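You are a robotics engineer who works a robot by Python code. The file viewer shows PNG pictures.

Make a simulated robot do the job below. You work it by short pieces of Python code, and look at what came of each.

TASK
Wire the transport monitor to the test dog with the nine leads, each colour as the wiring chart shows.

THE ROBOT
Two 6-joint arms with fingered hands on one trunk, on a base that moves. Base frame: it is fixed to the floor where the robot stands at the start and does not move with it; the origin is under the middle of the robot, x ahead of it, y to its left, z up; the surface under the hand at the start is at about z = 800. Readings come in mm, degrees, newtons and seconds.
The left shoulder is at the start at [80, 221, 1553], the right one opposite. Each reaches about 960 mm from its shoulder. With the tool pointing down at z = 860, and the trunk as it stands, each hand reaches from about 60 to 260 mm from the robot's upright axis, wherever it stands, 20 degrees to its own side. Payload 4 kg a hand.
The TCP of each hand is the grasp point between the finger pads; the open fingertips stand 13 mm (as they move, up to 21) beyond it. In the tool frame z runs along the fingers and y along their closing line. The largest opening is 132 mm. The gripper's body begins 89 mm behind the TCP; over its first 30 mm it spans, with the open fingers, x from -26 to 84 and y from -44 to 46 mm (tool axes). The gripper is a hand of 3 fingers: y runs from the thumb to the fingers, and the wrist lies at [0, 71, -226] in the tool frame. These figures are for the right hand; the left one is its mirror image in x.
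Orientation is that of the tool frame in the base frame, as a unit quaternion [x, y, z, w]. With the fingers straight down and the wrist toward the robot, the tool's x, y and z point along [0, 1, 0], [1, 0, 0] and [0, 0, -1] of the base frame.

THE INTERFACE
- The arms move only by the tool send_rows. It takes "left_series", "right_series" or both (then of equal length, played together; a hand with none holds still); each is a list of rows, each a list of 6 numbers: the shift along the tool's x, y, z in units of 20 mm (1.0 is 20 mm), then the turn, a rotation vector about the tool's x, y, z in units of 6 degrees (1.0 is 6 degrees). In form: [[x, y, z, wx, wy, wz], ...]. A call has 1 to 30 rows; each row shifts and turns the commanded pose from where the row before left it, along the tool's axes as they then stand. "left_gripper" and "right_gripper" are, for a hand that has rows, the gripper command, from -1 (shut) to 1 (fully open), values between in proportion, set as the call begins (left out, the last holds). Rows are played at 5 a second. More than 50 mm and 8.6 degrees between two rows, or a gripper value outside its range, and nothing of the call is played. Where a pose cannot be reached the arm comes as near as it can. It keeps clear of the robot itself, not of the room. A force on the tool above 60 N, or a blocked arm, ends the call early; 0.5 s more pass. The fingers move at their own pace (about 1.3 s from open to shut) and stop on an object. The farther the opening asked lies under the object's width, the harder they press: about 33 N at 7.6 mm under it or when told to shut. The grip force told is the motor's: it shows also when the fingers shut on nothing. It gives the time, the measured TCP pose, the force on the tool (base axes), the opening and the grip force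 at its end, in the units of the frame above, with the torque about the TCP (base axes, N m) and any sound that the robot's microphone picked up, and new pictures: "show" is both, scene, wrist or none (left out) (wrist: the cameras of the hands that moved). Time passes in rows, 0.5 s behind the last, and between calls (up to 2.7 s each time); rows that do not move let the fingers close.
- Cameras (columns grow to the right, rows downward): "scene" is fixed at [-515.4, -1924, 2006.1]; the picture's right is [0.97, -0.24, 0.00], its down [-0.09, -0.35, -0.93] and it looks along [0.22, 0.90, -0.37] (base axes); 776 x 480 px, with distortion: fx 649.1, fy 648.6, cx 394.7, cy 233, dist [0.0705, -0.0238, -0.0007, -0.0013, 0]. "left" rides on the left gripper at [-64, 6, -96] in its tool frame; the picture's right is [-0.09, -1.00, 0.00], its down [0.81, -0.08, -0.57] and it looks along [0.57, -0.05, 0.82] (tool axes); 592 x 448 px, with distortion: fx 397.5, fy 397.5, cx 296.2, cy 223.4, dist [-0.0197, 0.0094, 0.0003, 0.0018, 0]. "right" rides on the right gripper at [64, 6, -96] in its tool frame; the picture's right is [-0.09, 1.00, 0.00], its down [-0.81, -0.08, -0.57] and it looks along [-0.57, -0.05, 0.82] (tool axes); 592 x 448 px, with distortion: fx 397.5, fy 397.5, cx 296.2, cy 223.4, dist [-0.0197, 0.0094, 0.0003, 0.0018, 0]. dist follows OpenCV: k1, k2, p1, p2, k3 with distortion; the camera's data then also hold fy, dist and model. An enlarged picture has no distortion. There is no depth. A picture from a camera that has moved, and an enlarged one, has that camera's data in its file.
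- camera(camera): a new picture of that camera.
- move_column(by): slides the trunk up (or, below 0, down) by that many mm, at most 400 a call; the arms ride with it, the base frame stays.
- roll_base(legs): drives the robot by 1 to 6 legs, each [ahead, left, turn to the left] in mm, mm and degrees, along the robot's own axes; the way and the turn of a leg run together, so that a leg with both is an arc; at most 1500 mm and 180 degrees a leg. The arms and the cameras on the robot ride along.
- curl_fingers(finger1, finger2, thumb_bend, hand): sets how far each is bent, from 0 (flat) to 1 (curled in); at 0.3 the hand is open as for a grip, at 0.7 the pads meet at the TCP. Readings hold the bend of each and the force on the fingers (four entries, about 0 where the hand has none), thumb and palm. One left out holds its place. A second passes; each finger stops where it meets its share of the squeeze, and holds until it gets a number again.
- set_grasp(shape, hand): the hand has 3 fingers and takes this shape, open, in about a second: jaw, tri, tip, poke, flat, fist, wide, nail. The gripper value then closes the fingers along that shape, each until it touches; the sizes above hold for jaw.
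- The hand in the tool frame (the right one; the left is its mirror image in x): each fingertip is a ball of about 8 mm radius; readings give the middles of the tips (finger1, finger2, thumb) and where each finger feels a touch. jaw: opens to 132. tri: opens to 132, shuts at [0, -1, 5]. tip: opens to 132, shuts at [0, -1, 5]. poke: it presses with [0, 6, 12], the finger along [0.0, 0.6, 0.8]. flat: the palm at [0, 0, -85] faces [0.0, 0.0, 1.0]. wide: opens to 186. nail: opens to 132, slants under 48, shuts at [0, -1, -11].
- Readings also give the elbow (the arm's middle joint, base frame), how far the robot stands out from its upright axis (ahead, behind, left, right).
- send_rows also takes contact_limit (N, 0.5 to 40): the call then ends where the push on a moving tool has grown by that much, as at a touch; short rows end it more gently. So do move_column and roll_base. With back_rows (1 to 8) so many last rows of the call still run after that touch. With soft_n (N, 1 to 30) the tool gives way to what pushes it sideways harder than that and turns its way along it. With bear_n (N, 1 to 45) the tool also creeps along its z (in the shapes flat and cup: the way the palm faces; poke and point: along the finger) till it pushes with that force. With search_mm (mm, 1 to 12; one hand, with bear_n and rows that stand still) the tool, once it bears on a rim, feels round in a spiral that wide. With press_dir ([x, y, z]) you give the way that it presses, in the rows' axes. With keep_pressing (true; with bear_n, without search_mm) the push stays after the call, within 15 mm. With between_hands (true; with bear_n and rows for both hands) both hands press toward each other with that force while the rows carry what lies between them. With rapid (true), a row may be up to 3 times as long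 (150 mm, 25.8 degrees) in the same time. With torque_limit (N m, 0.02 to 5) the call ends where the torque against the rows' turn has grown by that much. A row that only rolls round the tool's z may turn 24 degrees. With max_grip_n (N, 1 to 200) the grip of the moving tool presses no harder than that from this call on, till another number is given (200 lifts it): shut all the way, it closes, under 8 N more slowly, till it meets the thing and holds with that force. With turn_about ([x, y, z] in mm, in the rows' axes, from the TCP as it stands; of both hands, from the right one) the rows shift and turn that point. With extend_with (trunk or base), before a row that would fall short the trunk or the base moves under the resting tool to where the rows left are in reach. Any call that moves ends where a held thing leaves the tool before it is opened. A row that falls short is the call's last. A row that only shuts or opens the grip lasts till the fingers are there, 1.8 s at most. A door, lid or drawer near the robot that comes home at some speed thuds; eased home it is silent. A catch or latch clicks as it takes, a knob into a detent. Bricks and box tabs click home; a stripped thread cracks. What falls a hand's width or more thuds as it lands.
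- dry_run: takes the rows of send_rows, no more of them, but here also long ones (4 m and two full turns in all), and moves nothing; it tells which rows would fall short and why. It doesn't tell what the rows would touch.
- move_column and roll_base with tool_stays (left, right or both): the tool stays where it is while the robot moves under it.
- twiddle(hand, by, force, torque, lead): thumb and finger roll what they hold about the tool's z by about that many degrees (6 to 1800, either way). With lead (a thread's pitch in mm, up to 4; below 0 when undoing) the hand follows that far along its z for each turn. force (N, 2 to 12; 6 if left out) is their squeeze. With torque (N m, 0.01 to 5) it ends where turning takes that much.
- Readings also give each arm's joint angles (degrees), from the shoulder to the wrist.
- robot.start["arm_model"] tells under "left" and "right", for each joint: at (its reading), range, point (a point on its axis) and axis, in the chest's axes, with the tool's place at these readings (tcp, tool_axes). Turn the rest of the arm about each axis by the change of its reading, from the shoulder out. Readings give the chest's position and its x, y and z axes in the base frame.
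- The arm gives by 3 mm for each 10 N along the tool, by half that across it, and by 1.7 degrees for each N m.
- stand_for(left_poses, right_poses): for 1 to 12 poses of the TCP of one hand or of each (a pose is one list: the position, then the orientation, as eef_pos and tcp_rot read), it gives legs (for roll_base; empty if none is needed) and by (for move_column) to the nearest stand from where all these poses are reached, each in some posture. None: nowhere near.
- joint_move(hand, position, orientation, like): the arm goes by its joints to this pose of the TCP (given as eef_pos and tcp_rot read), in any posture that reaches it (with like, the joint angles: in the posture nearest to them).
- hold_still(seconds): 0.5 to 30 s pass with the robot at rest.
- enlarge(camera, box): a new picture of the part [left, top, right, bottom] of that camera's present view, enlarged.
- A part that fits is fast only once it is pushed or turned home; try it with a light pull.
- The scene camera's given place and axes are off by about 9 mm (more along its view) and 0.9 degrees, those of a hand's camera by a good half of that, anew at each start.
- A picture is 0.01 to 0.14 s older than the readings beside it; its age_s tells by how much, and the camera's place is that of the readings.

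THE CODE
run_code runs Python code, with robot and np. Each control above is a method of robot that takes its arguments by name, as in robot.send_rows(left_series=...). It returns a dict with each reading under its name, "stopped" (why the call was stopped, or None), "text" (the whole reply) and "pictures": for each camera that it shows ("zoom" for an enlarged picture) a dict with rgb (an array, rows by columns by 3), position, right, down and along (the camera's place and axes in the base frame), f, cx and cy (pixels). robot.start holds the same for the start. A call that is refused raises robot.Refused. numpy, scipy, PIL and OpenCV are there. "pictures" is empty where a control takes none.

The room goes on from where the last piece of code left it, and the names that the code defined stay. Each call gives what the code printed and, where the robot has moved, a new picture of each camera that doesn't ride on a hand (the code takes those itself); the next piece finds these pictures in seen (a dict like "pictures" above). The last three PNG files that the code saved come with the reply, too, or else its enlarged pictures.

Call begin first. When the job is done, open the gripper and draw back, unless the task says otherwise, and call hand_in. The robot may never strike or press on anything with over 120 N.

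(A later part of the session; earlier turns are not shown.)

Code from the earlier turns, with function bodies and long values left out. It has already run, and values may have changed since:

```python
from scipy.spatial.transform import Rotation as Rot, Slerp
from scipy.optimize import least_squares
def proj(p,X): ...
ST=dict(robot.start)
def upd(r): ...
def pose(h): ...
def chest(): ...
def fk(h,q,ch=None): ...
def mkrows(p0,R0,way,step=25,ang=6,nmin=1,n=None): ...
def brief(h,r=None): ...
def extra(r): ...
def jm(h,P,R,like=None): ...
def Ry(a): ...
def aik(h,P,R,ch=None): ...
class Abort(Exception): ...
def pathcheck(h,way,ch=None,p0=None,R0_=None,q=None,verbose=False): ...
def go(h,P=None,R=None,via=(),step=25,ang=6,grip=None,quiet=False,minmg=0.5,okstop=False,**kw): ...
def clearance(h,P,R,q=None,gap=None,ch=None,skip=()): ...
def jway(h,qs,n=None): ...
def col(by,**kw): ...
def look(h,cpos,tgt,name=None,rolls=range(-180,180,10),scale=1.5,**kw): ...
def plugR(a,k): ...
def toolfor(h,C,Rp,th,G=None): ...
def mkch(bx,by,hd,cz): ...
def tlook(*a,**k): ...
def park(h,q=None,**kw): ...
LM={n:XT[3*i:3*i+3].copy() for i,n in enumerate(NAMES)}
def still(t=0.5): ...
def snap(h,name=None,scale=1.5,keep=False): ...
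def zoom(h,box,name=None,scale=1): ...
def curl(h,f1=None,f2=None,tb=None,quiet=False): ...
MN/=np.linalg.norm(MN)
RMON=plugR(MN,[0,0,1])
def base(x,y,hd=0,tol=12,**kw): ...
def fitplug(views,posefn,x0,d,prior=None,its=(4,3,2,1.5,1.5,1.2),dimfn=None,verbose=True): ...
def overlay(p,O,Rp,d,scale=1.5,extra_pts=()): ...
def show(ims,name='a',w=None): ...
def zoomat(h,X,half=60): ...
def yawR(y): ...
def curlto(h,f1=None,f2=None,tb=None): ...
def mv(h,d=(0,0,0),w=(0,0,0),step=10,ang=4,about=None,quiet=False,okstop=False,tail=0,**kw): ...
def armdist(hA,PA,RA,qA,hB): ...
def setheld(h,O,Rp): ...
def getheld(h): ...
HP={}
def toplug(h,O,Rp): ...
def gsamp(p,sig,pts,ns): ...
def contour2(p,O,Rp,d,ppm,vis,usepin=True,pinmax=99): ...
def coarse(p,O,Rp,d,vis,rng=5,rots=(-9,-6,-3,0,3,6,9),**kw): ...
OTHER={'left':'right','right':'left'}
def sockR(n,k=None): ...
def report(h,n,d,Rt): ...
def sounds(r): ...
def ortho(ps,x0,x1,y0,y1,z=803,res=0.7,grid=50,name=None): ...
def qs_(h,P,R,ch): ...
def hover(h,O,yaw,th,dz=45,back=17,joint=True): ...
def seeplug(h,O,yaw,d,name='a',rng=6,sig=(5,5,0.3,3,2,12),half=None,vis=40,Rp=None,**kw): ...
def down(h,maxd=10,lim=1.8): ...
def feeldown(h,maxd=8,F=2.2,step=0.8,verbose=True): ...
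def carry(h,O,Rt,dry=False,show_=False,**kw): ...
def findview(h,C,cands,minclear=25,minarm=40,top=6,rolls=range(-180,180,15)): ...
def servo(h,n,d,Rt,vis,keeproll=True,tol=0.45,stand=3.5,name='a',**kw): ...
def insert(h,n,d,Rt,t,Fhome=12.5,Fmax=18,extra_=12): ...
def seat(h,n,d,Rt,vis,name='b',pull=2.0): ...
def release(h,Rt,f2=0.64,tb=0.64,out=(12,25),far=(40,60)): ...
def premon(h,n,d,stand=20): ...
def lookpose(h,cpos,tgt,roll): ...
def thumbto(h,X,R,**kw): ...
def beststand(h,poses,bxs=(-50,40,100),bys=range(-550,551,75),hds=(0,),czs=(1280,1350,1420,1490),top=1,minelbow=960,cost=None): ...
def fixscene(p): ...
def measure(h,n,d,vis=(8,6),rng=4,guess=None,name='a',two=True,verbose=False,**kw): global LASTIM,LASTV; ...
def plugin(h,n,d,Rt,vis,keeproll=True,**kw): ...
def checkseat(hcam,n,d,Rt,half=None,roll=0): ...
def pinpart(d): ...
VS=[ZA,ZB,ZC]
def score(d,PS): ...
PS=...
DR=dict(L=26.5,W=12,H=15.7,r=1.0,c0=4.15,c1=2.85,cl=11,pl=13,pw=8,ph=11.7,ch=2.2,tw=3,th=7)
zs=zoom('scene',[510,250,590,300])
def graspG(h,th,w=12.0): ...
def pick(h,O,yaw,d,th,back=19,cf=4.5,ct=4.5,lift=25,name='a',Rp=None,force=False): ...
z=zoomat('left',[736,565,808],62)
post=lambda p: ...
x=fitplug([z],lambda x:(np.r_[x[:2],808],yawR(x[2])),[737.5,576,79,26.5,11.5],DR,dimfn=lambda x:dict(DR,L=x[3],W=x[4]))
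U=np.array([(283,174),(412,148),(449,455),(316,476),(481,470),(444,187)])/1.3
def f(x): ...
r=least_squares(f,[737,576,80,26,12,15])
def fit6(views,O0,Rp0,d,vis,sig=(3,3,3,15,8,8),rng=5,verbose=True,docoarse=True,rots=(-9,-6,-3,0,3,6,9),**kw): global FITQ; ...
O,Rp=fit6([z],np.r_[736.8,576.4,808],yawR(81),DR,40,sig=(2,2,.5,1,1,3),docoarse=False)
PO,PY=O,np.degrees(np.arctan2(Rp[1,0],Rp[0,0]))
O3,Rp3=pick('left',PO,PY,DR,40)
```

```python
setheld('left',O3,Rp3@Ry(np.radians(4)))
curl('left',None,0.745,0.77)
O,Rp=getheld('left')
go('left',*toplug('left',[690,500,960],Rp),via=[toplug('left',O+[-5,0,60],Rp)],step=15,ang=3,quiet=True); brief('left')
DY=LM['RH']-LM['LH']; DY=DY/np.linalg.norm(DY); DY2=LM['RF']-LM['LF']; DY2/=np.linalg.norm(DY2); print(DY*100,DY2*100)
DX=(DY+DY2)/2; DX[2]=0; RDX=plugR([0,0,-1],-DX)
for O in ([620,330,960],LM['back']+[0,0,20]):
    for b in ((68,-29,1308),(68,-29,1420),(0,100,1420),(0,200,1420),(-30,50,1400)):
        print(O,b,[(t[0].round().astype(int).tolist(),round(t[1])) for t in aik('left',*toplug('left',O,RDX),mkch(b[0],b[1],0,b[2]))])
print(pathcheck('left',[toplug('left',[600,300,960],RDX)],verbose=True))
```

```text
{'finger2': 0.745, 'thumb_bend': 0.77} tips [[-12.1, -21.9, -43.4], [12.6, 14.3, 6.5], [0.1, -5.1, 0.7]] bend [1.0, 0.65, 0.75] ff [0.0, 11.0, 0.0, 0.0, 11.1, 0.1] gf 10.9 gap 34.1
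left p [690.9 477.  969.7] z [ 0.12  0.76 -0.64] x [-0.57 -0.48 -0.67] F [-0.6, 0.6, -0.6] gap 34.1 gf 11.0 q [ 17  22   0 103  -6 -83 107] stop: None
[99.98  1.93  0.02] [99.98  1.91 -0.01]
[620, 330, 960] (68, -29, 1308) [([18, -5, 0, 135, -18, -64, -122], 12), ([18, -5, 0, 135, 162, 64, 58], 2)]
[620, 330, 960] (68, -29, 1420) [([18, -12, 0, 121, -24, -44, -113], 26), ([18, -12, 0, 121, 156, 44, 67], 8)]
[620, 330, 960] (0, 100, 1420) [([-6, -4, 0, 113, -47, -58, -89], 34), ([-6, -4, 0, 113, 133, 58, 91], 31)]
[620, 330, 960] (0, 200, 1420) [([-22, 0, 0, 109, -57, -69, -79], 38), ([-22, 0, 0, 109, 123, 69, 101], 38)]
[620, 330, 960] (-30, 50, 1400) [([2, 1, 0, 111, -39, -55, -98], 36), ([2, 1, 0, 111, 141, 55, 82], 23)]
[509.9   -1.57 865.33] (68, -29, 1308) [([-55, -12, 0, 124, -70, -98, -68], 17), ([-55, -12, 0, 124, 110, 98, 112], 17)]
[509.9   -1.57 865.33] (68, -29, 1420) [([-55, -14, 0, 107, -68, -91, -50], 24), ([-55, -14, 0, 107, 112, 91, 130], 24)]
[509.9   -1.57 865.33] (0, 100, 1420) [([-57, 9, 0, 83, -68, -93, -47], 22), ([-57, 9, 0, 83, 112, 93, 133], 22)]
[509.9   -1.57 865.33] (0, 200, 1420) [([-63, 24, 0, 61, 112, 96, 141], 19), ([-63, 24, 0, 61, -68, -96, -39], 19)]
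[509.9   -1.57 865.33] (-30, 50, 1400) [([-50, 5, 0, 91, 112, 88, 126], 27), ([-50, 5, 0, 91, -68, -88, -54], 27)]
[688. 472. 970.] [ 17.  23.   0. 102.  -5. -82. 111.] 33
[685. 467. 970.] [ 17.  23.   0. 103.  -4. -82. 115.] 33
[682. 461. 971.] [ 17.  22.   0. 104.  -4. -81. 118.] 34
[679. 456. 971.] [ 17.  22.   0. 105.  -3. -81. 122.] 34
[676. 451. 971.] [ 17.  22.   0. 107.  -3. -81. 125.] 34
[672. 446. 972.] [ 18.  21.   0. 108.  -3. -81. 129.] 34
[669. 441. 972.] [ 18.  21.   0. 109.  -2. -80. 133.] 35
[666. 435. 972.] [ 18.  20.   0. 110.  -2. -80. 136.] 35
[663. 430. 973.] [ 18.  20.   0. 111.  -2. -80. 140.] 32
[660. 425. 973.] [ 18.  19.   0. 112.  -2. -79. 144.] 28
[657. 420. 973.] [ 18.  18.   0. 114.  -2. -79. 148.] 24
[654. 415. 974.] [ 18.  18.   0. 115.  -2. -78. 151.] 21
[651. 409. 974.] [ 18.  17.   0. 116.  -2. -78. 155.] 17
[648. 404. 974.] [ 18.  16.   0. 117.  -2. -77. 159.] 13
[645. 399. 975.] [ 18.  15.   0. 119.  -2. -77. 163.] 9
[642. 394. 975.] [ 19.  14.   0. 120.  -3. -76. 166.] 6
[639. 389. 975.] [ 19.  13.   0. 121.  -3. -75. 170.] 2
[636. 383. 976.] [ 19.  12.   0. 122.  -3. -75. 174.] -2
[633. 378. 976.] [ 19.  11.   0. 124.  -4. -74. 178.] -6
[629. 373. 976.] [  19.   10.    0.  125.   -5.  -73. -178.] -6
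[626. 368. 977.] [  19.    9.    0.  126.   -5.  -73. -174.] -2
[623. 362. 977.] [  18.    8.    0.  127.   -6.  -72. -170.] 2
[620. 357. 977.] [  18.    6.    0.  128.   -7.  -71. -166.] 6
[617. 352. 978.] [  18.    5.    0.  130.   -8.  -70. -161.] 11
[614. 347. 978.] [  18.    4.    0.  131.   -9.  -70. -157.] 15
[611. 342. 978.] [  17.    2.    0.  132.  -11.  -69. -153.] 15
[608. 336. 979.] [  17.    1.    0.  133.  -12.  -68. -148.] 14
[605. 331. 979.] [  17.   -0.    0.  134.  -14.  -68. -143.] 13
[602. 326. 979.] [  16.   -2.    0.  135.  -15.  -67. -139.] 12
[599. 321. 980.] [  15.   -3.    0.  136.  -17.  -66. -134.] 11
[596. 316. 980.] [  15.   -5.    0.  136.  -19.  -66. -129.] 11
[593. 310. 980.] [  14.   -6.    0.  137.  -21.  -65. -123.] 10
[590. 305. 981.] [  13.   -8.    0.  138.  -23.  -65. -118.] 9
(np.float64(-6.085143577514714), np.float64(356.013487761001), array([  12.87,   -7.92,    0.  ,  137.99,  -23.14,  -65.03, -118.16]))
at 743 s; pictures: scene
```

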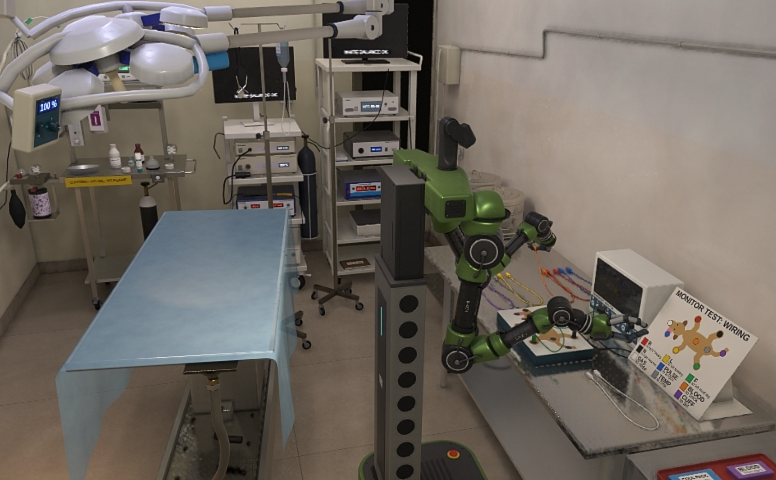

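```python
col(110,tool_stays='left'); base(0,90,tool_stays='left'); brief('left'); print(ST['left_fingertips'])
def jplan(h,P,R,sign,viaq=()):
    s=[t for t in aik(h,P,R) if t[1]>0.5 and np.sign(t[0][5])==sign]
    if not s: raise Abort('no ik')
    return jway(h,[np.array(v,float) for v in viaq]+[s[0][0]])
def showway(h,way,k=5):
    for p,R_,q in way[::k]+[way[-1]]: print((p+R_@HP[h][0]).round(),'a',(R_@HP[h][1])[:,0],'k',(R_@HP[h][1])[:,2],q.round(),clearance(h,p,R_,q,gap=12))
way=jplan('left',*toplug('left',[620,350,970],RDX),+1); showway('left',way)
```

```text
chest [  70.7  -29.1 1415. ]
base [-0.4, 85.1, 0.1] chest [   3.5   86.7 1415.9]
left p [691.9 475.6 970.3] z [ 0.12  0.76 -0.64] x [-0.57 -0.47 -0.67] F [0.2, -0.7, 0.2] gap 33.9 gf 11.6 q [  3  24   0  81 -17 -66 125] stop: None
[[-12.1, -21.9, -43.4], [12.6, 14.3, 6.5], [0.1, -5.1, 0.7]]
[703. 483. 958.] a [0.26 0.97 0.04] k [-0.08 -0.02  1.  ] [  3.  23.   0.  82. -13. -63. 124.] (153.0, 'table', 0)
[751. 410. 967.] a [ 0.43  0.9  -0.09] k [-0.34  0.25  0.91] [  2.  20.   0.  86.   6. -48. 119.] (135.9, 'monitor', 13)
[ 779.  354. 1007.] a [ 0.53  0.83 -0.17] k [-0.55  0.48  0.68] [  2.  17.   0.  91.  26. -32. 114.] (110.9, 'monitor', 10)
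[ 783.  330. 1060.] a [ 0.55  0.79 -0.25] k [-0.71  0.61  0.36] [  1.  13.   0.  95.  45. -17. 109.] (124.5, 'monitor', 0)
[ 768.  339. 1099.] a [ 0.53  0.76 -0.39] k [-0.81  0.58  0.04] [  1.  10.   0.  99.  65.  -2. 104.] (145.3, 'monitor', 0)
[ 742.  366. 1107.] a [ 0.46  0.68 -0.58] k [-0.88  0.43 -0.2 ] [  0.   7.   0. 103.  84.  13.  99.] (178.0, 'monitor', 3)
[ 708.  388. 1077.] a [ 0.34  0.51 -0.79] k [-0.94  0.21 -0.27] [ -0.   3.   0. 107. 103.  29.  94.] (200.6, 'monitor', 3)
[ 665.  382. 1020.] a [ 0.18  0.25 -0.95] k [-0.98  0.03 -0.18] [ -1.  -0.   0. 111. 123.  44.  89.] (213.2, 'monitor', 0)
[621. 351. 971.] a [ 0.01  0.   -1.  ] k [-1.   -0.02 -0.01] [ -1.  -3.   0. 115. 138.  56.  85.] (168.8, 'table', 1)
at 748 s; pictures: scene
```

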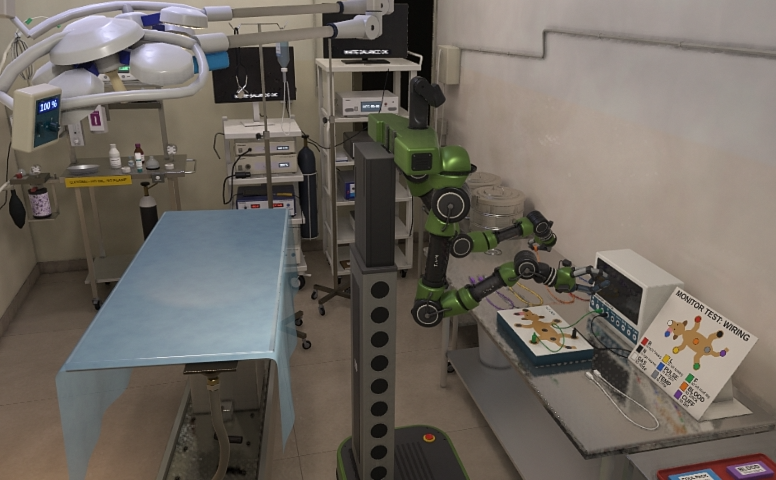

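```python
def runway(h,way,step=20,ang=5):
    p0,R0_=pose(h); rows=mkrows(p0,R0_,[(p,R_) for p,R_,_ in way],step,ang)
    for i in range(0,len(rows),30):
        r=upd(robot.send_rows(**{h+'_series':rows[i:i+30]}))
        if r['stopped'] or 'out of reach' in r['text']: extra(r); brief(h); raise Abort('runway')
    brief(h)
P,R=toplug('left',[620,350,970],RDX)
way=jplan('left',P,R,+1,viaq=[[1,12,0,97,62,-16,106],[1,9,0,100,62,16,104]])
runway('left',way); print(ST['left_fingertips'])
zs=zoom('scene',[460,230,640,350]); show([snap('left')['rgb'],zs['rgb']])
```

```text
> left hand out of reach, approached as far as the arm can: row 26 (row 26: the arm can't take that pose from this posture; short by 7.0 mm and 2.0 degrees)
left p [ 752.9  342.6 1117.4] z [ 0.93  0.16 -0.34] x [ 0.09 -0.97 -0.21] F [0.6, 0.3, -0.1] gap 33.9 gf 11.7 q [  1  10   0 100  58   0 109] stop: None
Traceback (most recent call last):
  File "code99", line 10, in <module>
    runway('left',way); print(ST['left_fingertips'])
    ~~~~~~^^^^^^^^^^^^
  File "code99", line 6, in runway
    if r['stopped'] or 'out of reach' in r['text']: extra(r); brief(h); raise Abort('runway')
                                                                        ^^^^^^^^^^^^^^^^^^^^^
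Abort: runway
at 754 s; pictures: scene
```

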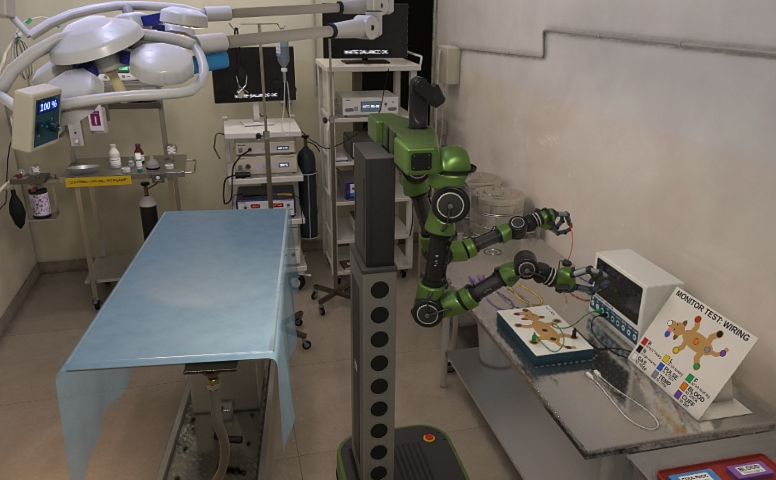

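```python
q1=[t[0] for t in aik('left',P,R) if t[0][5]>0][0]
jm('left',P,R,like=q1); print(ST['left_fingertips'],ST['left_finger forces'])
zs=zoom('scene',[460,230,640,350]); show([snap('left')['rgb'],zs['rgb']])
```

```text
Traceback (most recent call last):
  File "code100", line 3, in <module>
    jm('left',P,R,like=q1); print(ST['left_fingertips'],ST['left_finger forces'])
    ~~^^^^^^^^^^^^^^^^^^^^
  File "code5", line 57, in jm
    r=upd(robot.joint_move(hand=h,position=[float(v) for v in P],orientation=Rot.from_matrix(R).as_quat().tolist(),**kw)); extra(r); brief(h); return r
          ~~~~~~~~~~~~~~~~^^^^^^^^^^^^^^^^^^^^^^^^^^^^^^^^^^^^^^^^^^^^^^^^^^^^^^^^^^^^^^^^^^^^^^^^^^^^^^^^^^^^^^^^^^^^^^
Refused: it found no way there; nothing moved
at 754 s; pictures: scene
```

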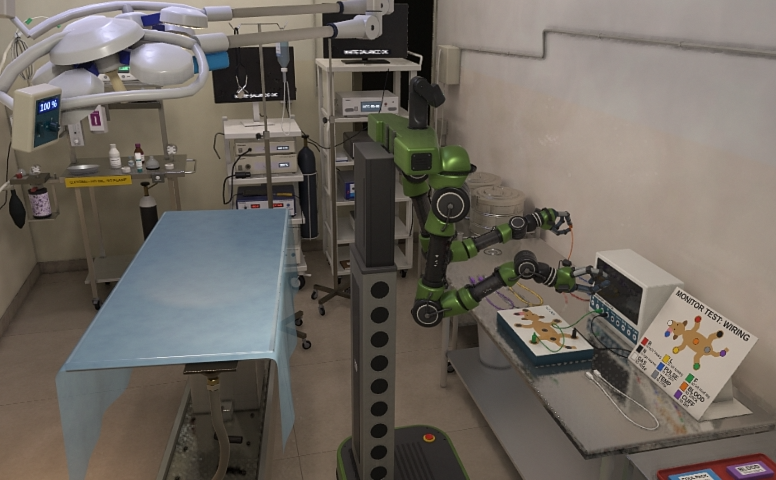

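```python
q=np.array(ST['left_joint angles']); print(q)
p0,R0_=pose('left')
for qq in ([1,10,0,100,58,20,109],[1,10,0,100,80,35,100]):
    P1,R1_,_=fk('left',qq)
    r=robot.dry_run(left_series=mkrows(p0,R0_,[(P1,R1_)],40,8)); print(r['text'][:600])
P1,R1_,_=fk('left',[1,10,0,100,65,22,105])
try: jm('left',P1,R1_,like=[1,10,0,100,65,22,105])
except robot.Refused as e: print('refused',e)
```

```text
[  1.1   9.9   0.   99.5  58.3  -0.5 108.9]
every row is in reach
left fingertips at the last pose, as now bent (base frame): [[689.0, 402.0, 1195.0], [737.0, 400.0, 1148.0], [731.0, 409.0, 1169.0]]
every row is in reach
left fingertips at the last pose, as now bent (base frame): [[670.0, 445.0, 1167.0], [719.0, 437.0, 1123.0], [711.0, 451.0, 1140.0]]
left p [ 727.6  414.8 1156.9] z [ 0.89  0.4  -0.21] x [ 0.41 -0.91 -0.01] F [1.2, -1.1, 0.2] gap 33.9 gf 11.5 q [  1   9   0 101  65  22 105] stop: None
at 755 s; pictures: scene
```

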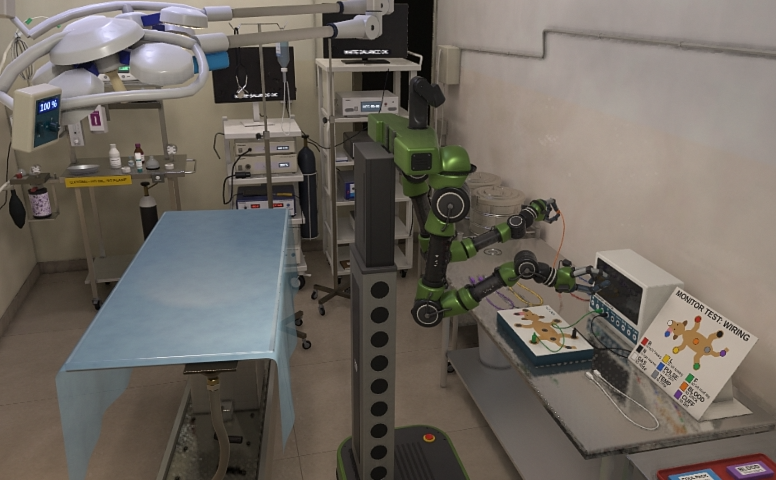

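```python
def dry(h,way):
    p0,R0_=pose(h); rows=mkrows(p0,R0_,way,100,20); r=robot.dry_run(**{h+'_series':rows}); print(len(rows),r['text'][:700])
P,R=toplug('left',[620,350,970],RDX)
way=jplan('left',P,R,+1)
dry('left',[(p,R_) for p,R_,_ in way[3::4]]+[(P,R),toplug('left',LM['back']+[0,0,90],RDX),toplug('left',LM['back']+[0,0,2],RDX)])
```

```text
11 every row is in reach
left fingertips at the last pose, as now bent (base frame): [[468.0, 31.0, 897.0], [505.0, -15.0, 866.0], [501.0, 9.0, 868.0]]
at 756 s; pictures: scene
```

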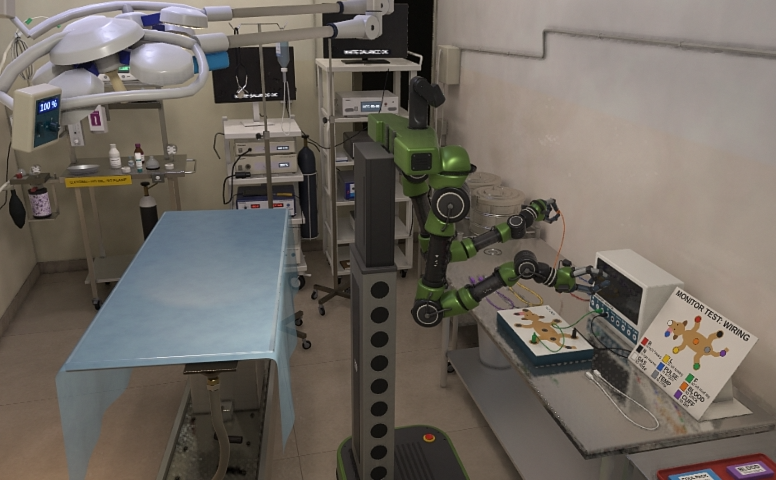

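```python
runway('left',way)
Pb,Rb=toplug('left',LM['back']+[0,0,13+25],RDX); qb=[t[0] for t in aik('left',Pb,Rb) if t[0][5]>0][0]
print('arm distance',armdist('left',Pb,Rb,qb,'right'),qb.round())
go('left',*toplug('left',LM['back']+[10,10,110],RDX),via=[toplug('left',[630,150,970],RDX)],step=12,ang=3,quiet=True); brief('left'); print(ST['left_fingertips'])
zs=zoom('scene',[460,230,680,390]); show([snap('left')['rgb'],zs['rgb']])
```

```text
left p [610.1 357.3 993.4] z [ 0.69 -0.04 -0.72] x [ 0.63 -0.45  0.63] F [-0.3, -0.2, -1.2] gap 33.7 gf 12.1 q [ -1  -3   0 116 139  57  84] stop: None
arm distance 108.0 [-56.   8.   0.  88. 111.  93. 128.]
left p [510.   14.1 973.3] z [ 0.69 -0.04 -0.72] x [ 0.63 -0.45  0.63] F [0.7, 0.1, -0.2] gap 33.7 gf 11.8 q [-55   8   0 100 111  96 116] stop: None
[[-12.1, -21.9, -43.4], [12.6, 14.3, 6.5], [0.1, -5.1, 0.7]]
at 769 s; pictures: scene, a.png
```

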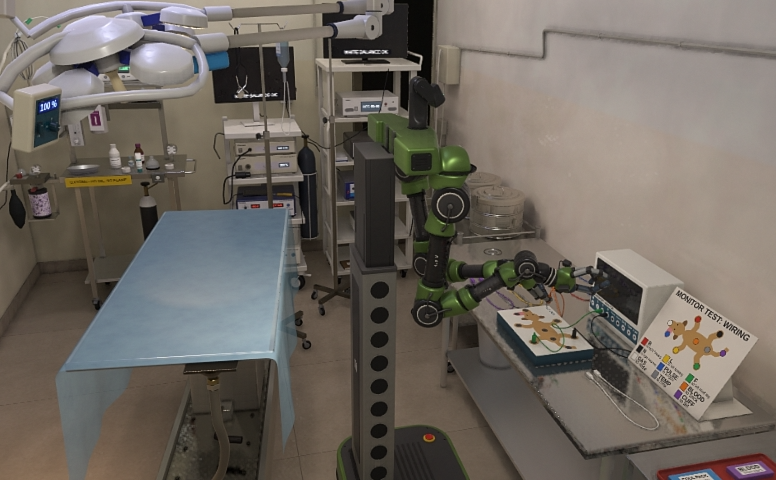

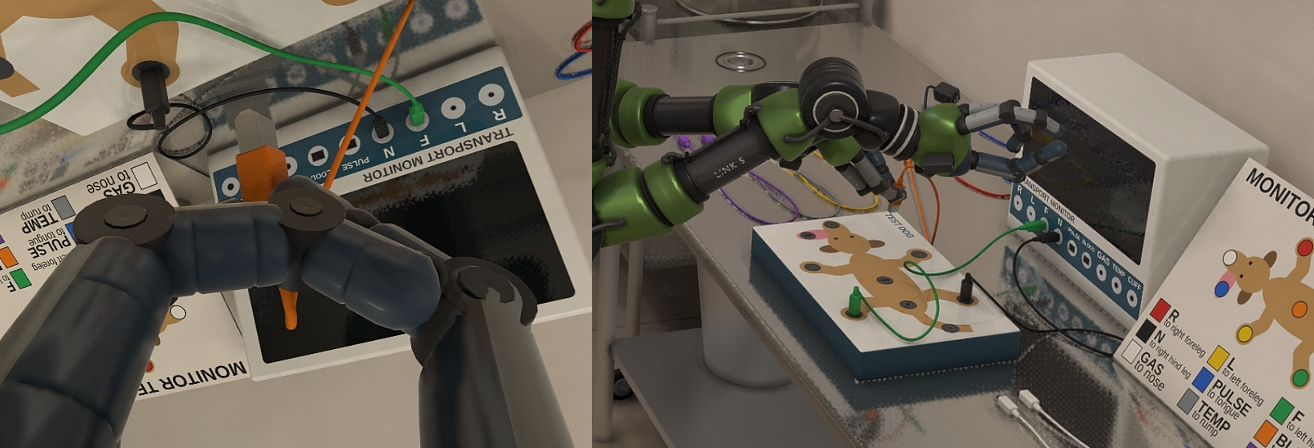

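```python
go('left',*toplug('left',LM['back']+[0,0,13+20],RDX),via=[toplug('left',LM['back']+[0,10,70],RDX)],step=8,ang=3,quiet=True); brief('left')
C=LM['back']+[0,0,12]
def bestlook(h,cpos,tgt,minclear=25,rolls=range(-180,180,10),ch=None,wq=0.05):
    q0=np.array(ST[h+'_joint angles']); out=[]
    for ro in rolls:
        P,R=lookpose(h,cpos,tgt,ro)
        for q,mg in aik(h,P,R,ch):
            if q[5]<-15 and mg>4:
                cl=clearance(h,P,R,q,ch=ch)
                if cl[0]>minclear: out.append((min(mg,15)-wq*np.abs(q-q0).sum(),ro,P,R,q,mg,cl))
    out.sort(key=lambda t:-t[0]); return out
def findview(h,C,cands,minclear=45,minarm=40,top=4,rolls=range(-180,180,15)):
    out=[]
    for cp in cands:
        for o in bestlook(h,cp,C,minclear=minclear,rolls=rolls)[:8]:
            ad=armdist(h,o[2],o[3],o[4],OTHER[h])
            if ad>minarm: out.append((round(float(o[0]),1),np.round(cp).astype(int).tolist(),o[1],round(o[5]),o[6],int(ad),o[4].round().astype(int).tolist())); break
    out.sort(key=lambda t:-t[0])
    for o in out[:top]: print(o)
    return out
curlto('right',0.45,0.45,0.45)
_=findview('right',C,[C+[dx,dy,dz] for dx,dy in ((60,-280),(140,-240),(180,-200),(120,-300)) for dz in (160,210)],top=8)
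show([snap('left')['rgb']])
```

```text
left p [501.5   1.8 899. ] z [ 0.7  -0.05 -0.72] x [ 0.62 -0.45  0.64] F [0.2, 0.0, -0.4] gap 33.7 gf 12.4 q [-57   7   0  88 111  93 129] stop: None
bend [0.46, 0.45, 0.45] tips [[11.8, 48.2, 5.0], [-11.8, 49.3, 5.0], [0.3, -49.8, 3.2]]
(1.9, [570, -282, 1067], 45, 28, (131.5, 'dog', 1), 76, [26, 10, 0, 107, 57, -87, 137])
(1.5, [570, -282, 1017], 45, 31, (93.9, 'dog', 1), 77, [26, 9, 0, 100, 60, -84, 138])
(0.5, [650, -242, 1067], 15, 20, (122.1, 'dog', 0), 50, [21, 22, 0, 88, 66, -95, 121])
(0.2, [650, -242, 1017], 15, 23, (82.6, 'dog', 0), 49, [21, 22, 0, 81, 67, -92, 123])
(0.1, [630, -302, 1067], 45, 22, (145.8, 'chart2', 2), 56, [23, 24, 0, 91, 50, -93, 145])
(-0.2, [630, -302, 1017], 30, 25, (113.4, 'dog', 1), 65, [26, 22, 0, 83, 63, -90, 134])
(-0.7, [690, -202, 1067], 0, 15, (104.5, 'monitor', 15), 45, [18, 29, 0, 76, 70, -100, 110])
(-0.9, [690, -202, 1017], 0, 17, (72.9, 'dog', 0), 46, [17, 30, 0, 67, 70, -98, 112])
at 773 s; pictures: scene, a.png
```

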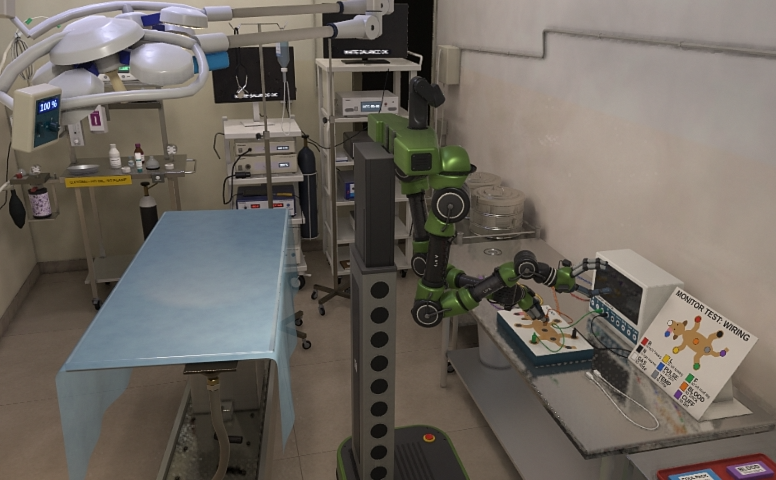

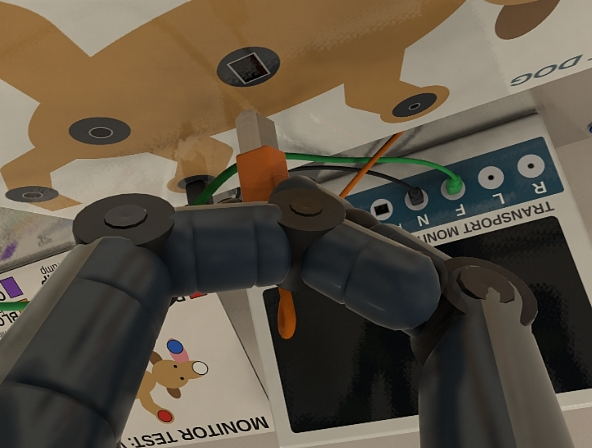

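```python
def goj(h,P,R,viaq=(),minclear=15,minarm=20,dry=False,**kw):
    q=np.array(viaq[-1] if len(viaq) else ST[h+'_joint angles'],float)
    s=[t for t in aik(h,P,R) if t[1]>0.5 and np.sign(t[0][5])==np.sign(q[5])]
    if not s: raise Abort('no ik '+str(aik(h,P,R)))
    q1=s[0][0]
    way=jway(h,[np.array(v,float) for v in viaq]+[q1])
    cl=min((clearance(h,p,R_,qq) for p,R_,qq in way),key=lambda t:t[0]); ad=min(armdist(h,p,R_,qq,OTHER[h]) for p,R_,qq in way[::2])
    print('goj',h,q1.round(),'clear',cl,'arm',ad,'z',min(p[2] for p,_,_ in way).round(),max(p[2] for p,_,_ in way).round())
    if dry: return way
    if cl[0]<minclear or ad<minarm: raise Abort('clearance')
    return go(h,P,R,via=[(p,R_) for p,R_,_ in way[:-1]],step=40,ang=8,minmg=-1,**kw)
look('right',[615,-300,1025],C,rolls=[30,40,45])
measure('left','back',DR,vis=(8,10),rng=6,verbose=True); report('left','back',DR,RDX)
```

```text
roll 40 P [ 582.13 -204.72  968.52]
goj right [ 25.  20.   0.  89.  57. -90. 141.] clear (114.8, 'dog', 2) arm 61.0 z 950.0 1185.0
fit6 [ 0.39 -0.34  6.14 -6.48  4.14 -4.51] coarse [(0.54, [-2.2, -2.9], 0), (0.38, [5.5, 2.4], -9)] pts [(83, 107), (62, 112)] med 0.09
 left loc [-0.7 -0.2  0.3] right loc [-0.3  0.9 -0.6]
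tip rel back (axial,lat,up) [-19.21   0.66   3.02] roll,pitch,yaw [-6.55  4.42 -4.14]
at 781 s; pictures: scene, a.png
```

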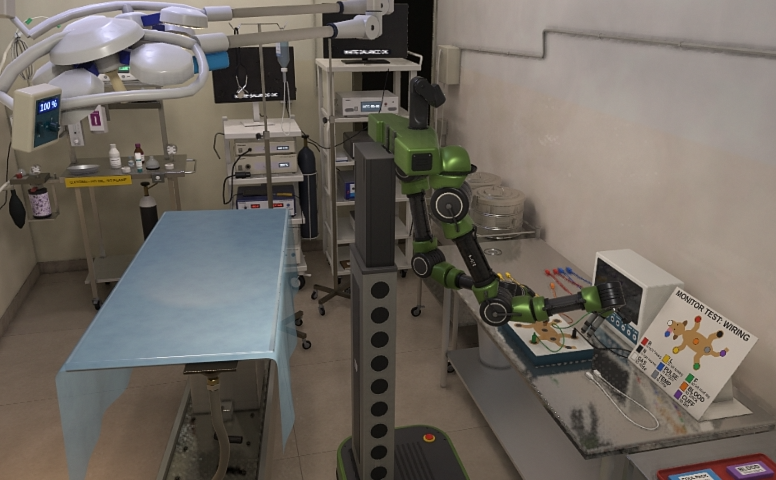

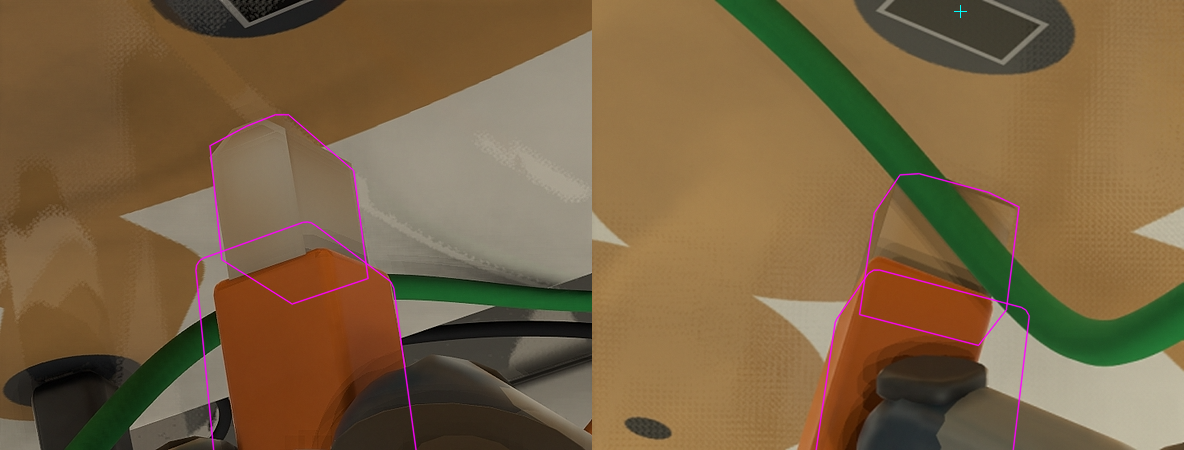

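```python
VL,VR=LASTV; O0,Rp0=getheld('left')
cl=[(VL,(0,1,1),(215,283)),(VL,(0,-1,1),(323,247)),(VL,(0,-1,-1),(396,285)),(VR,(0,1,-1),(874-592,255)),(VR,(0,1,1),(993-592,297)),(VR,(0,-1,-1),(835-592,320))]
def f(x):
    O=O0+x[:3]; Rp=Rp0@Rot.from_rotvec(np.radians(x[3:6])).as_matrix()
    return np.r_[np.concatenate([proj(p,O+Rp@(np.array(s)*[0,x[6]/2,x[7]/2]))[0]-u for p,s,u in cl]),x[3:6]/5]
r=least_squares(f,[0,0,0,0,0,0,12,13]); print(r.x,np.abs(r.fun).max())
O=O0+r.x[:3]; Rp=Rp0@Rot.from_rotvec(np.radians(r.x[3:6])).as_matrix()
DR.update(W=12,H=12.5,L=27,ph=11.5,pw=8)
def score(d,O,Rp):
    s=0
    for z,v in zip((VL,VR),(8,7)):
        ppm=z['f']/((O-z['position'])@z['along']); X,xs,ns,ks=contour2(z,O,Rp,d,ppm,v); g=gsamp(z,max(1.2,0.2*ppm),xs,ns); s+=(g/(g+.1)).mean()
    return s
for it in range(3):
    O,Rp=fit6([VL,VR],O,Rp,DR,(8,7),docoarse=False,verbose=False)
    for k,st in dict(W=.15,H=.15,pw=.15,ph=.15,pl=.2,ch=.3,tw=.6,th=.8,r=.2).items():
        c=[(score(dict(DR,**{k:DR[k]+i*st}),O,Rp),DR[k]+i*st) for i in range(-3,4) if DR[k]+i*st>0.1]; DR[k]=round(max(c)[1],2)
    print(DR,score(DR,O,Rp))
setheld('left',O,Rp); report('left','back',DR,RDX)
show([overlay(z,O,Rp,DR,1) for z in (VL,VR)])
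```

```text
[ 1.92 -0.18  0.56 -1.96 -5.18 -4.54 11.78 11.99] 3.723398259599037
{'L': 27, 'W': 12.15, 'H': 12.5, 'r': 1.0, 'c0': 4.15, 'c1': 2.85, 'cl': 11, 'pl': 13.3, 'pw': 7.85, 'ph': 11.5, 'ch': 2.2, 'tw': 3.0, 'th': 9.4} 1.388324612719419
{'L': 27, 'W': 12.0, 'H': 12.5, 'r': 0.8, 'c0': 4.15, 'c1': 2.85, 'cl': 11, 'pl': 13.3, 'pw': 7.85, 'ph': 11.5, 'ch': 2.2, 'tw': 3.0, 'th': 9.4} 1.3940650098405176
{'L': 27, 'W': 11.7, 'H': 12.5, 'r': 0.8, 'c0': 4.15, 'c1': 2.85, 'cl': 11, 'pl': 13.3, 'pw': 7.85, 'ph': 11.65, 'ch': 2.5, 'tw': 3.0, 'th': 9.4} 1.3990160219334777
tip rel back (axial,lat,up) [-19.24   0.9    3.26] roll,pitch,yaw [-10.49  -3.71  -4.94]
at 781 s; pictures: a.png
```

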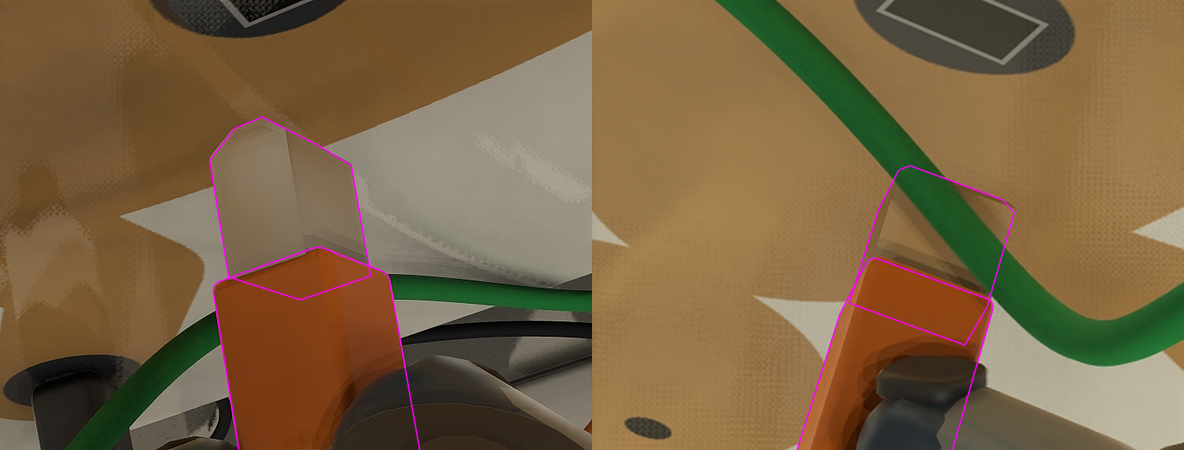

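```python
DR.update(W=11.9,H=12.4,pw=7.9,ph=11.6,th=9,ch=2.4,r=0.8)
t=servo('left','back',DR,RDX,(8,7),keeproll=False,stand=4)
```

```text
left loc [1.3 0.5 0. ] right loc [-0.5 -0.   0.4]
tip rel back (axial,lat,up) [-3.78 -0.22  1.22] roll,pitch,yaw [-0.39 -1.61 -1.11]
 left loc [ 0.3 -0.8 -0.7] right loc [-0.5 -0.1  0.5]
tip rel back (axial,lat,up) [-4.35  0.38 -0.82] roll,pitch,yaw [-0.    1.74  1.73]
 left loc [ 0.4 -0.7 -0.6] right loc [-0.5 -0.1  0.4]
tip rel back (axial,lat,up) [-4.13 -0.36  0.14] roll,pitch,yaw [-0.18  0.14  0.11]
at 787 s; pictures: scene, a.png
```

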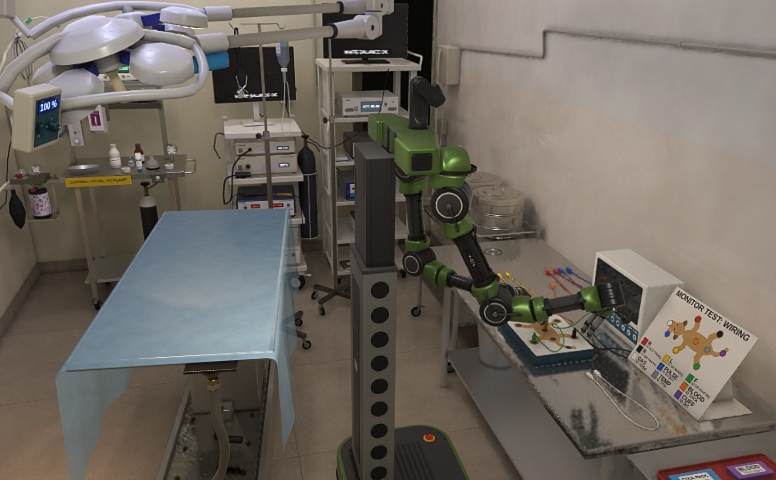

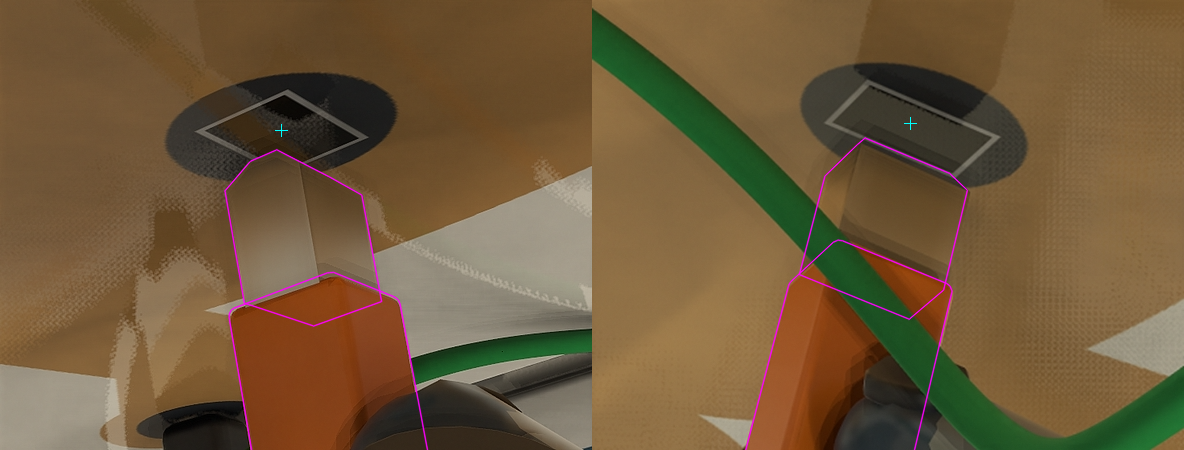

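```python
insert('left','back',DR,RDX,t)
g=seat('left','back',DR,RDX,(8,7),name='a')
```

```text
0.0:-0.5 1.5:0.2 3.0:1.6 4.5:3.2 6.0:3.0 7.5:3.3 9.0:5.1 10.5:6.4 12.0:7.6 13.5:10.6 15.0:10.4['heard: snap'] 16.5:8.7 18.0:10.2 19.5:12.9 snapped True
pull -5.2 -3.8 -0.8 0.0 2.9
 left loc [0. 0. 0.] right loc [0.4 0.5 0.9]
face rel socket [ 0.21 -0.37  0.4 ] [-1.25 -1.3  -2.06]
at 804 s; pictures: scene, a.png
```

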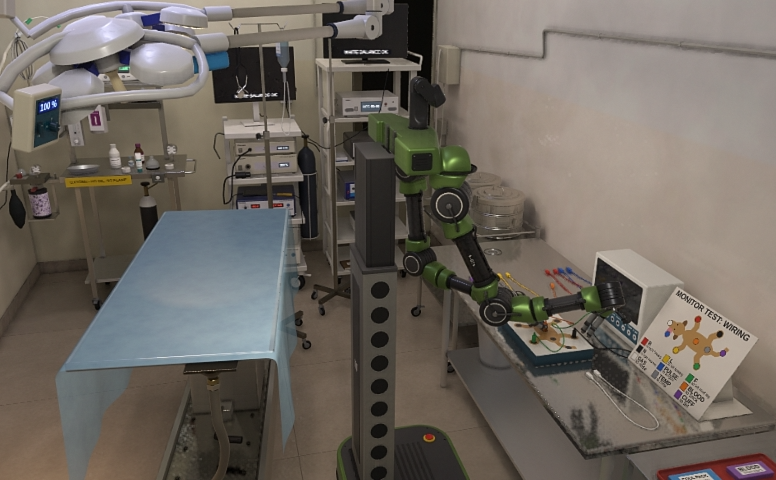

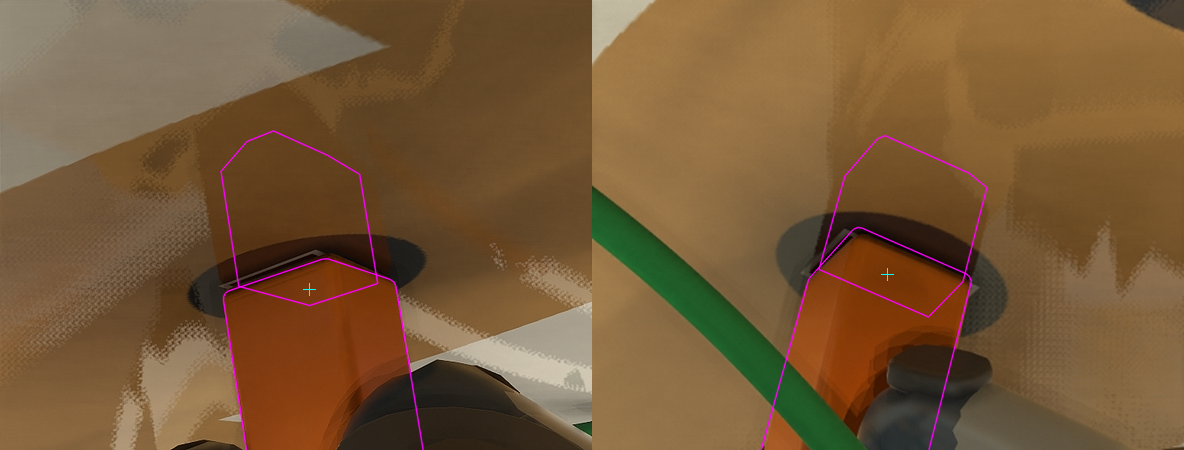

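```python
release('left',RDX,f2=0.62,tb=0.65,out=(18,28),far=(90,15))
a,b=checkseat('right','back',DR,RDX); show([a,b],'b')
mv('right',[0,-20,60],quiet=True); park('right')
go('left',*toplug('left',[560,300,1030],RDX),via=[toplug('left',[470,30,1030],RDX)],quiet=True)
def flip(h,sign=-1):
    q=np.array(ST[h+'_joint angles'],float)
    q1=q.copy(); q1[3]=min(q1[3],118); q1[4]=np.sign(q[4])*65; q1[5]=-sign*18
    q2=q1.copy(); q2[5]=sign*22
    way=jway(h,[q1]); print(min(clearance(h,p,R_,qq)[0] for p,R_,qq in way+jway(h,[q1,q2]))); runway(h,way,step=35,ang=7)
    P,R,_=fk(h,q2); jm(h,P,R,like=q2)
flip('left')
curlto('left',0.3,0.3,0.3)
tlook('left',[600,330,1200],[680,330,800],rolls=range(-50,50,10)); still()
p=snap('left'); ortho([p],400,950,20,650,res=0.8,name='a');
```

```text
released F [-0.04, -0.03, -0.71] [0.1, 0.0, 0.1, 0.1, 0.0, 0.0]
F [0.3, 0.2, -0.5] []
F [-0.4, -0.4, 0.6] []
back face rel socket [-0.95 -0.    0.02] [-0.39 -0.86 -1.85]
goj right [ 20. -14.   0. 140.   0. -62.  20.] clear (155.5, 'chart2', 2) arm 82.0 z 998.0 1195.0
193.1
left p [ 575.1  430.4 1111.4] z [ 0.74  0.64 -0.19] x [ 0.46 -0.7  -0.54] F [0.4, -0.1, -0.3] gap 34.0 gf 0.1 q [  0 -13   0 119  66  19  72] stop: None
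left p [ 601.6  294.2 1054.2] z [ 0.91  0.16 -0.37] x [-0.17 -0.69 -0.71] F [0.0, 0.1, 0.1] gap 34.0 gf 0.2 q [  0 -14   0 119  65 -21  73] stop: None
bend [0.3, 0.3, 0.3] tips [[-11.9, 72.6, 6.0], [12.1, 73.1, 5.1], [0.1, -74.9, 3.6]]
roll 0 P [ 624.62  330.   1087.12]
goj left [ 13.  12.   0. 118.  48. -96.  74.] clear (152.9, 'monitor', 2) arm 282.0 z 1059.0 1088.0
at 837 s; pictures: scene, b.png, a.png
```

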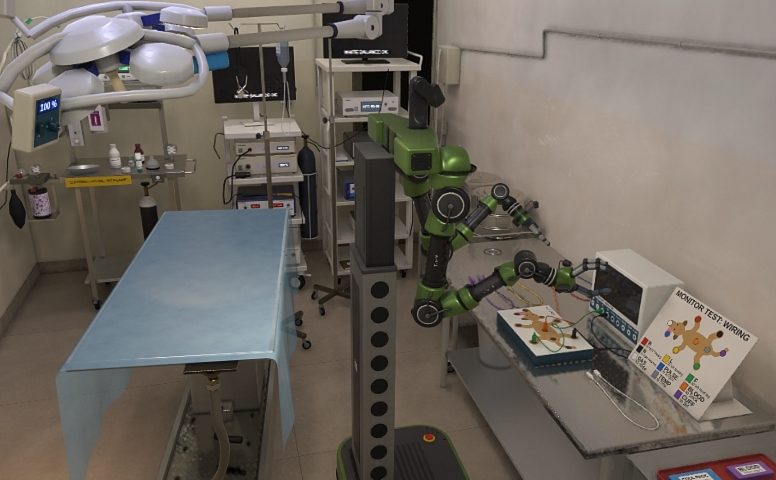

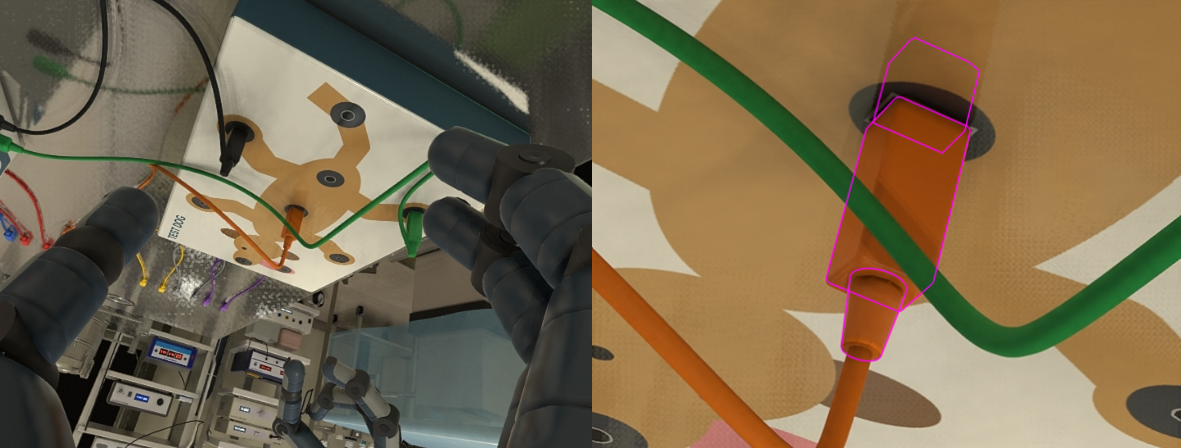

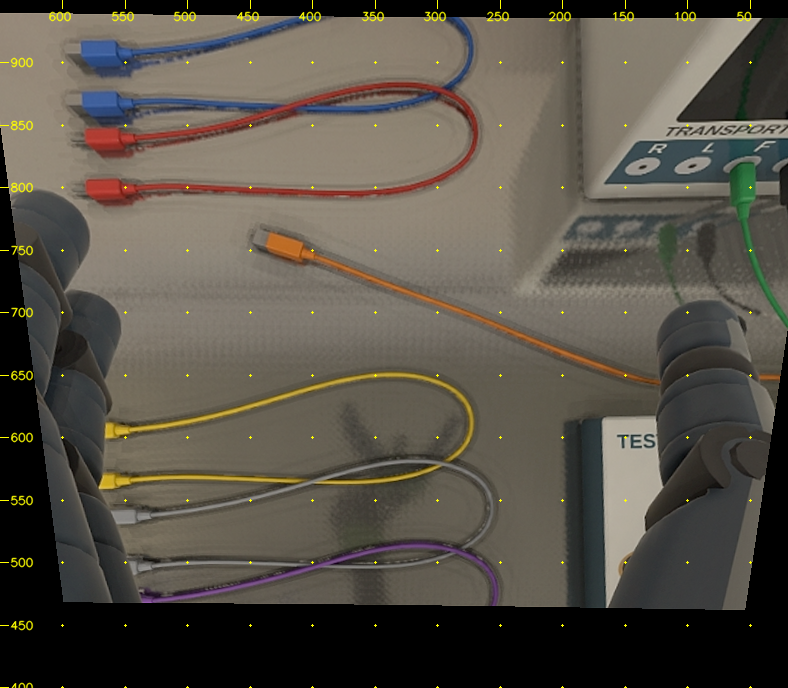

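```python
DR2=dict(DR,W=DR['H'],H=DR['W'],pw=DR['ph'],ph=DR['pw'],tw=DR['th'],th=DR['tw'])
print(beststand('left',[toolfor('left',[752,420,811+dz],yawR(72),45) for dz in (0,50)]+[toolfor('left',LM['BLOOD']-MN*20,RMON,48)],bxs=(20,60),bys=range(-150,101,50),czs=(1300,1350,1400),top=3))
col(1353-chest()[0][2]); base(40,-100)
curlto('left',0.45,0.58,0.58)
hover('left',[757,437,806],72,45,dz=50)
PO,PY=seeplug('left',[757,437,806.3],72,DR2,rng=8)
```

```text
[(30, 20, -150, 0, 1300, [[23, 38, 0, 53, 10, -52, 92], [23, 38, 0, 62, 9, -61, 94], [-3, 28, 0, 78, 33, -85, 55]]), (32, 20, -150, 0, 1350, [[23, 40, 0, 41, 12, -42, 89], [23, 38, 0, 53, 10, -52, 92], [-3, 27, 0, 71, 33, -78, 51]]), (33, 20, -100, 0, 1300, [[19, 34, 0, 60, 6, -54, 98], [19, 35, 0, 68, 5, -63, 99], [-9, 29, 0, 77, 31, -82, 59]])]
chest [   3.7   86.6 1354.7]
base [41.1, -100.7, 0.2] chest [  42.1  -98.4 1354.9]
bend [0.45, 0.56, 0.57] tips [[-12.4, 49.4, 4.6], [12.1, 30.4, 5.9], [-0.3, -30.9, 3.4]]
goj left [ 19.  31.   0.  64.   6. -55.  98.] clear (37.2, 'table', 2) arm 342.0 z 862.0 1010.0
fit6 [-3.4  -0.7   0.37 -2.72 -0.68 -0.14] coarse [(0.77, [1.8, 2.8], 0)] pts [(233, 252)] med 0.06
plug at [756.61 433.55 806.67] yaw 71.9 roll,pitch [-2.72 -0.68]
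at 846 s; pictures: scene, a.png
```

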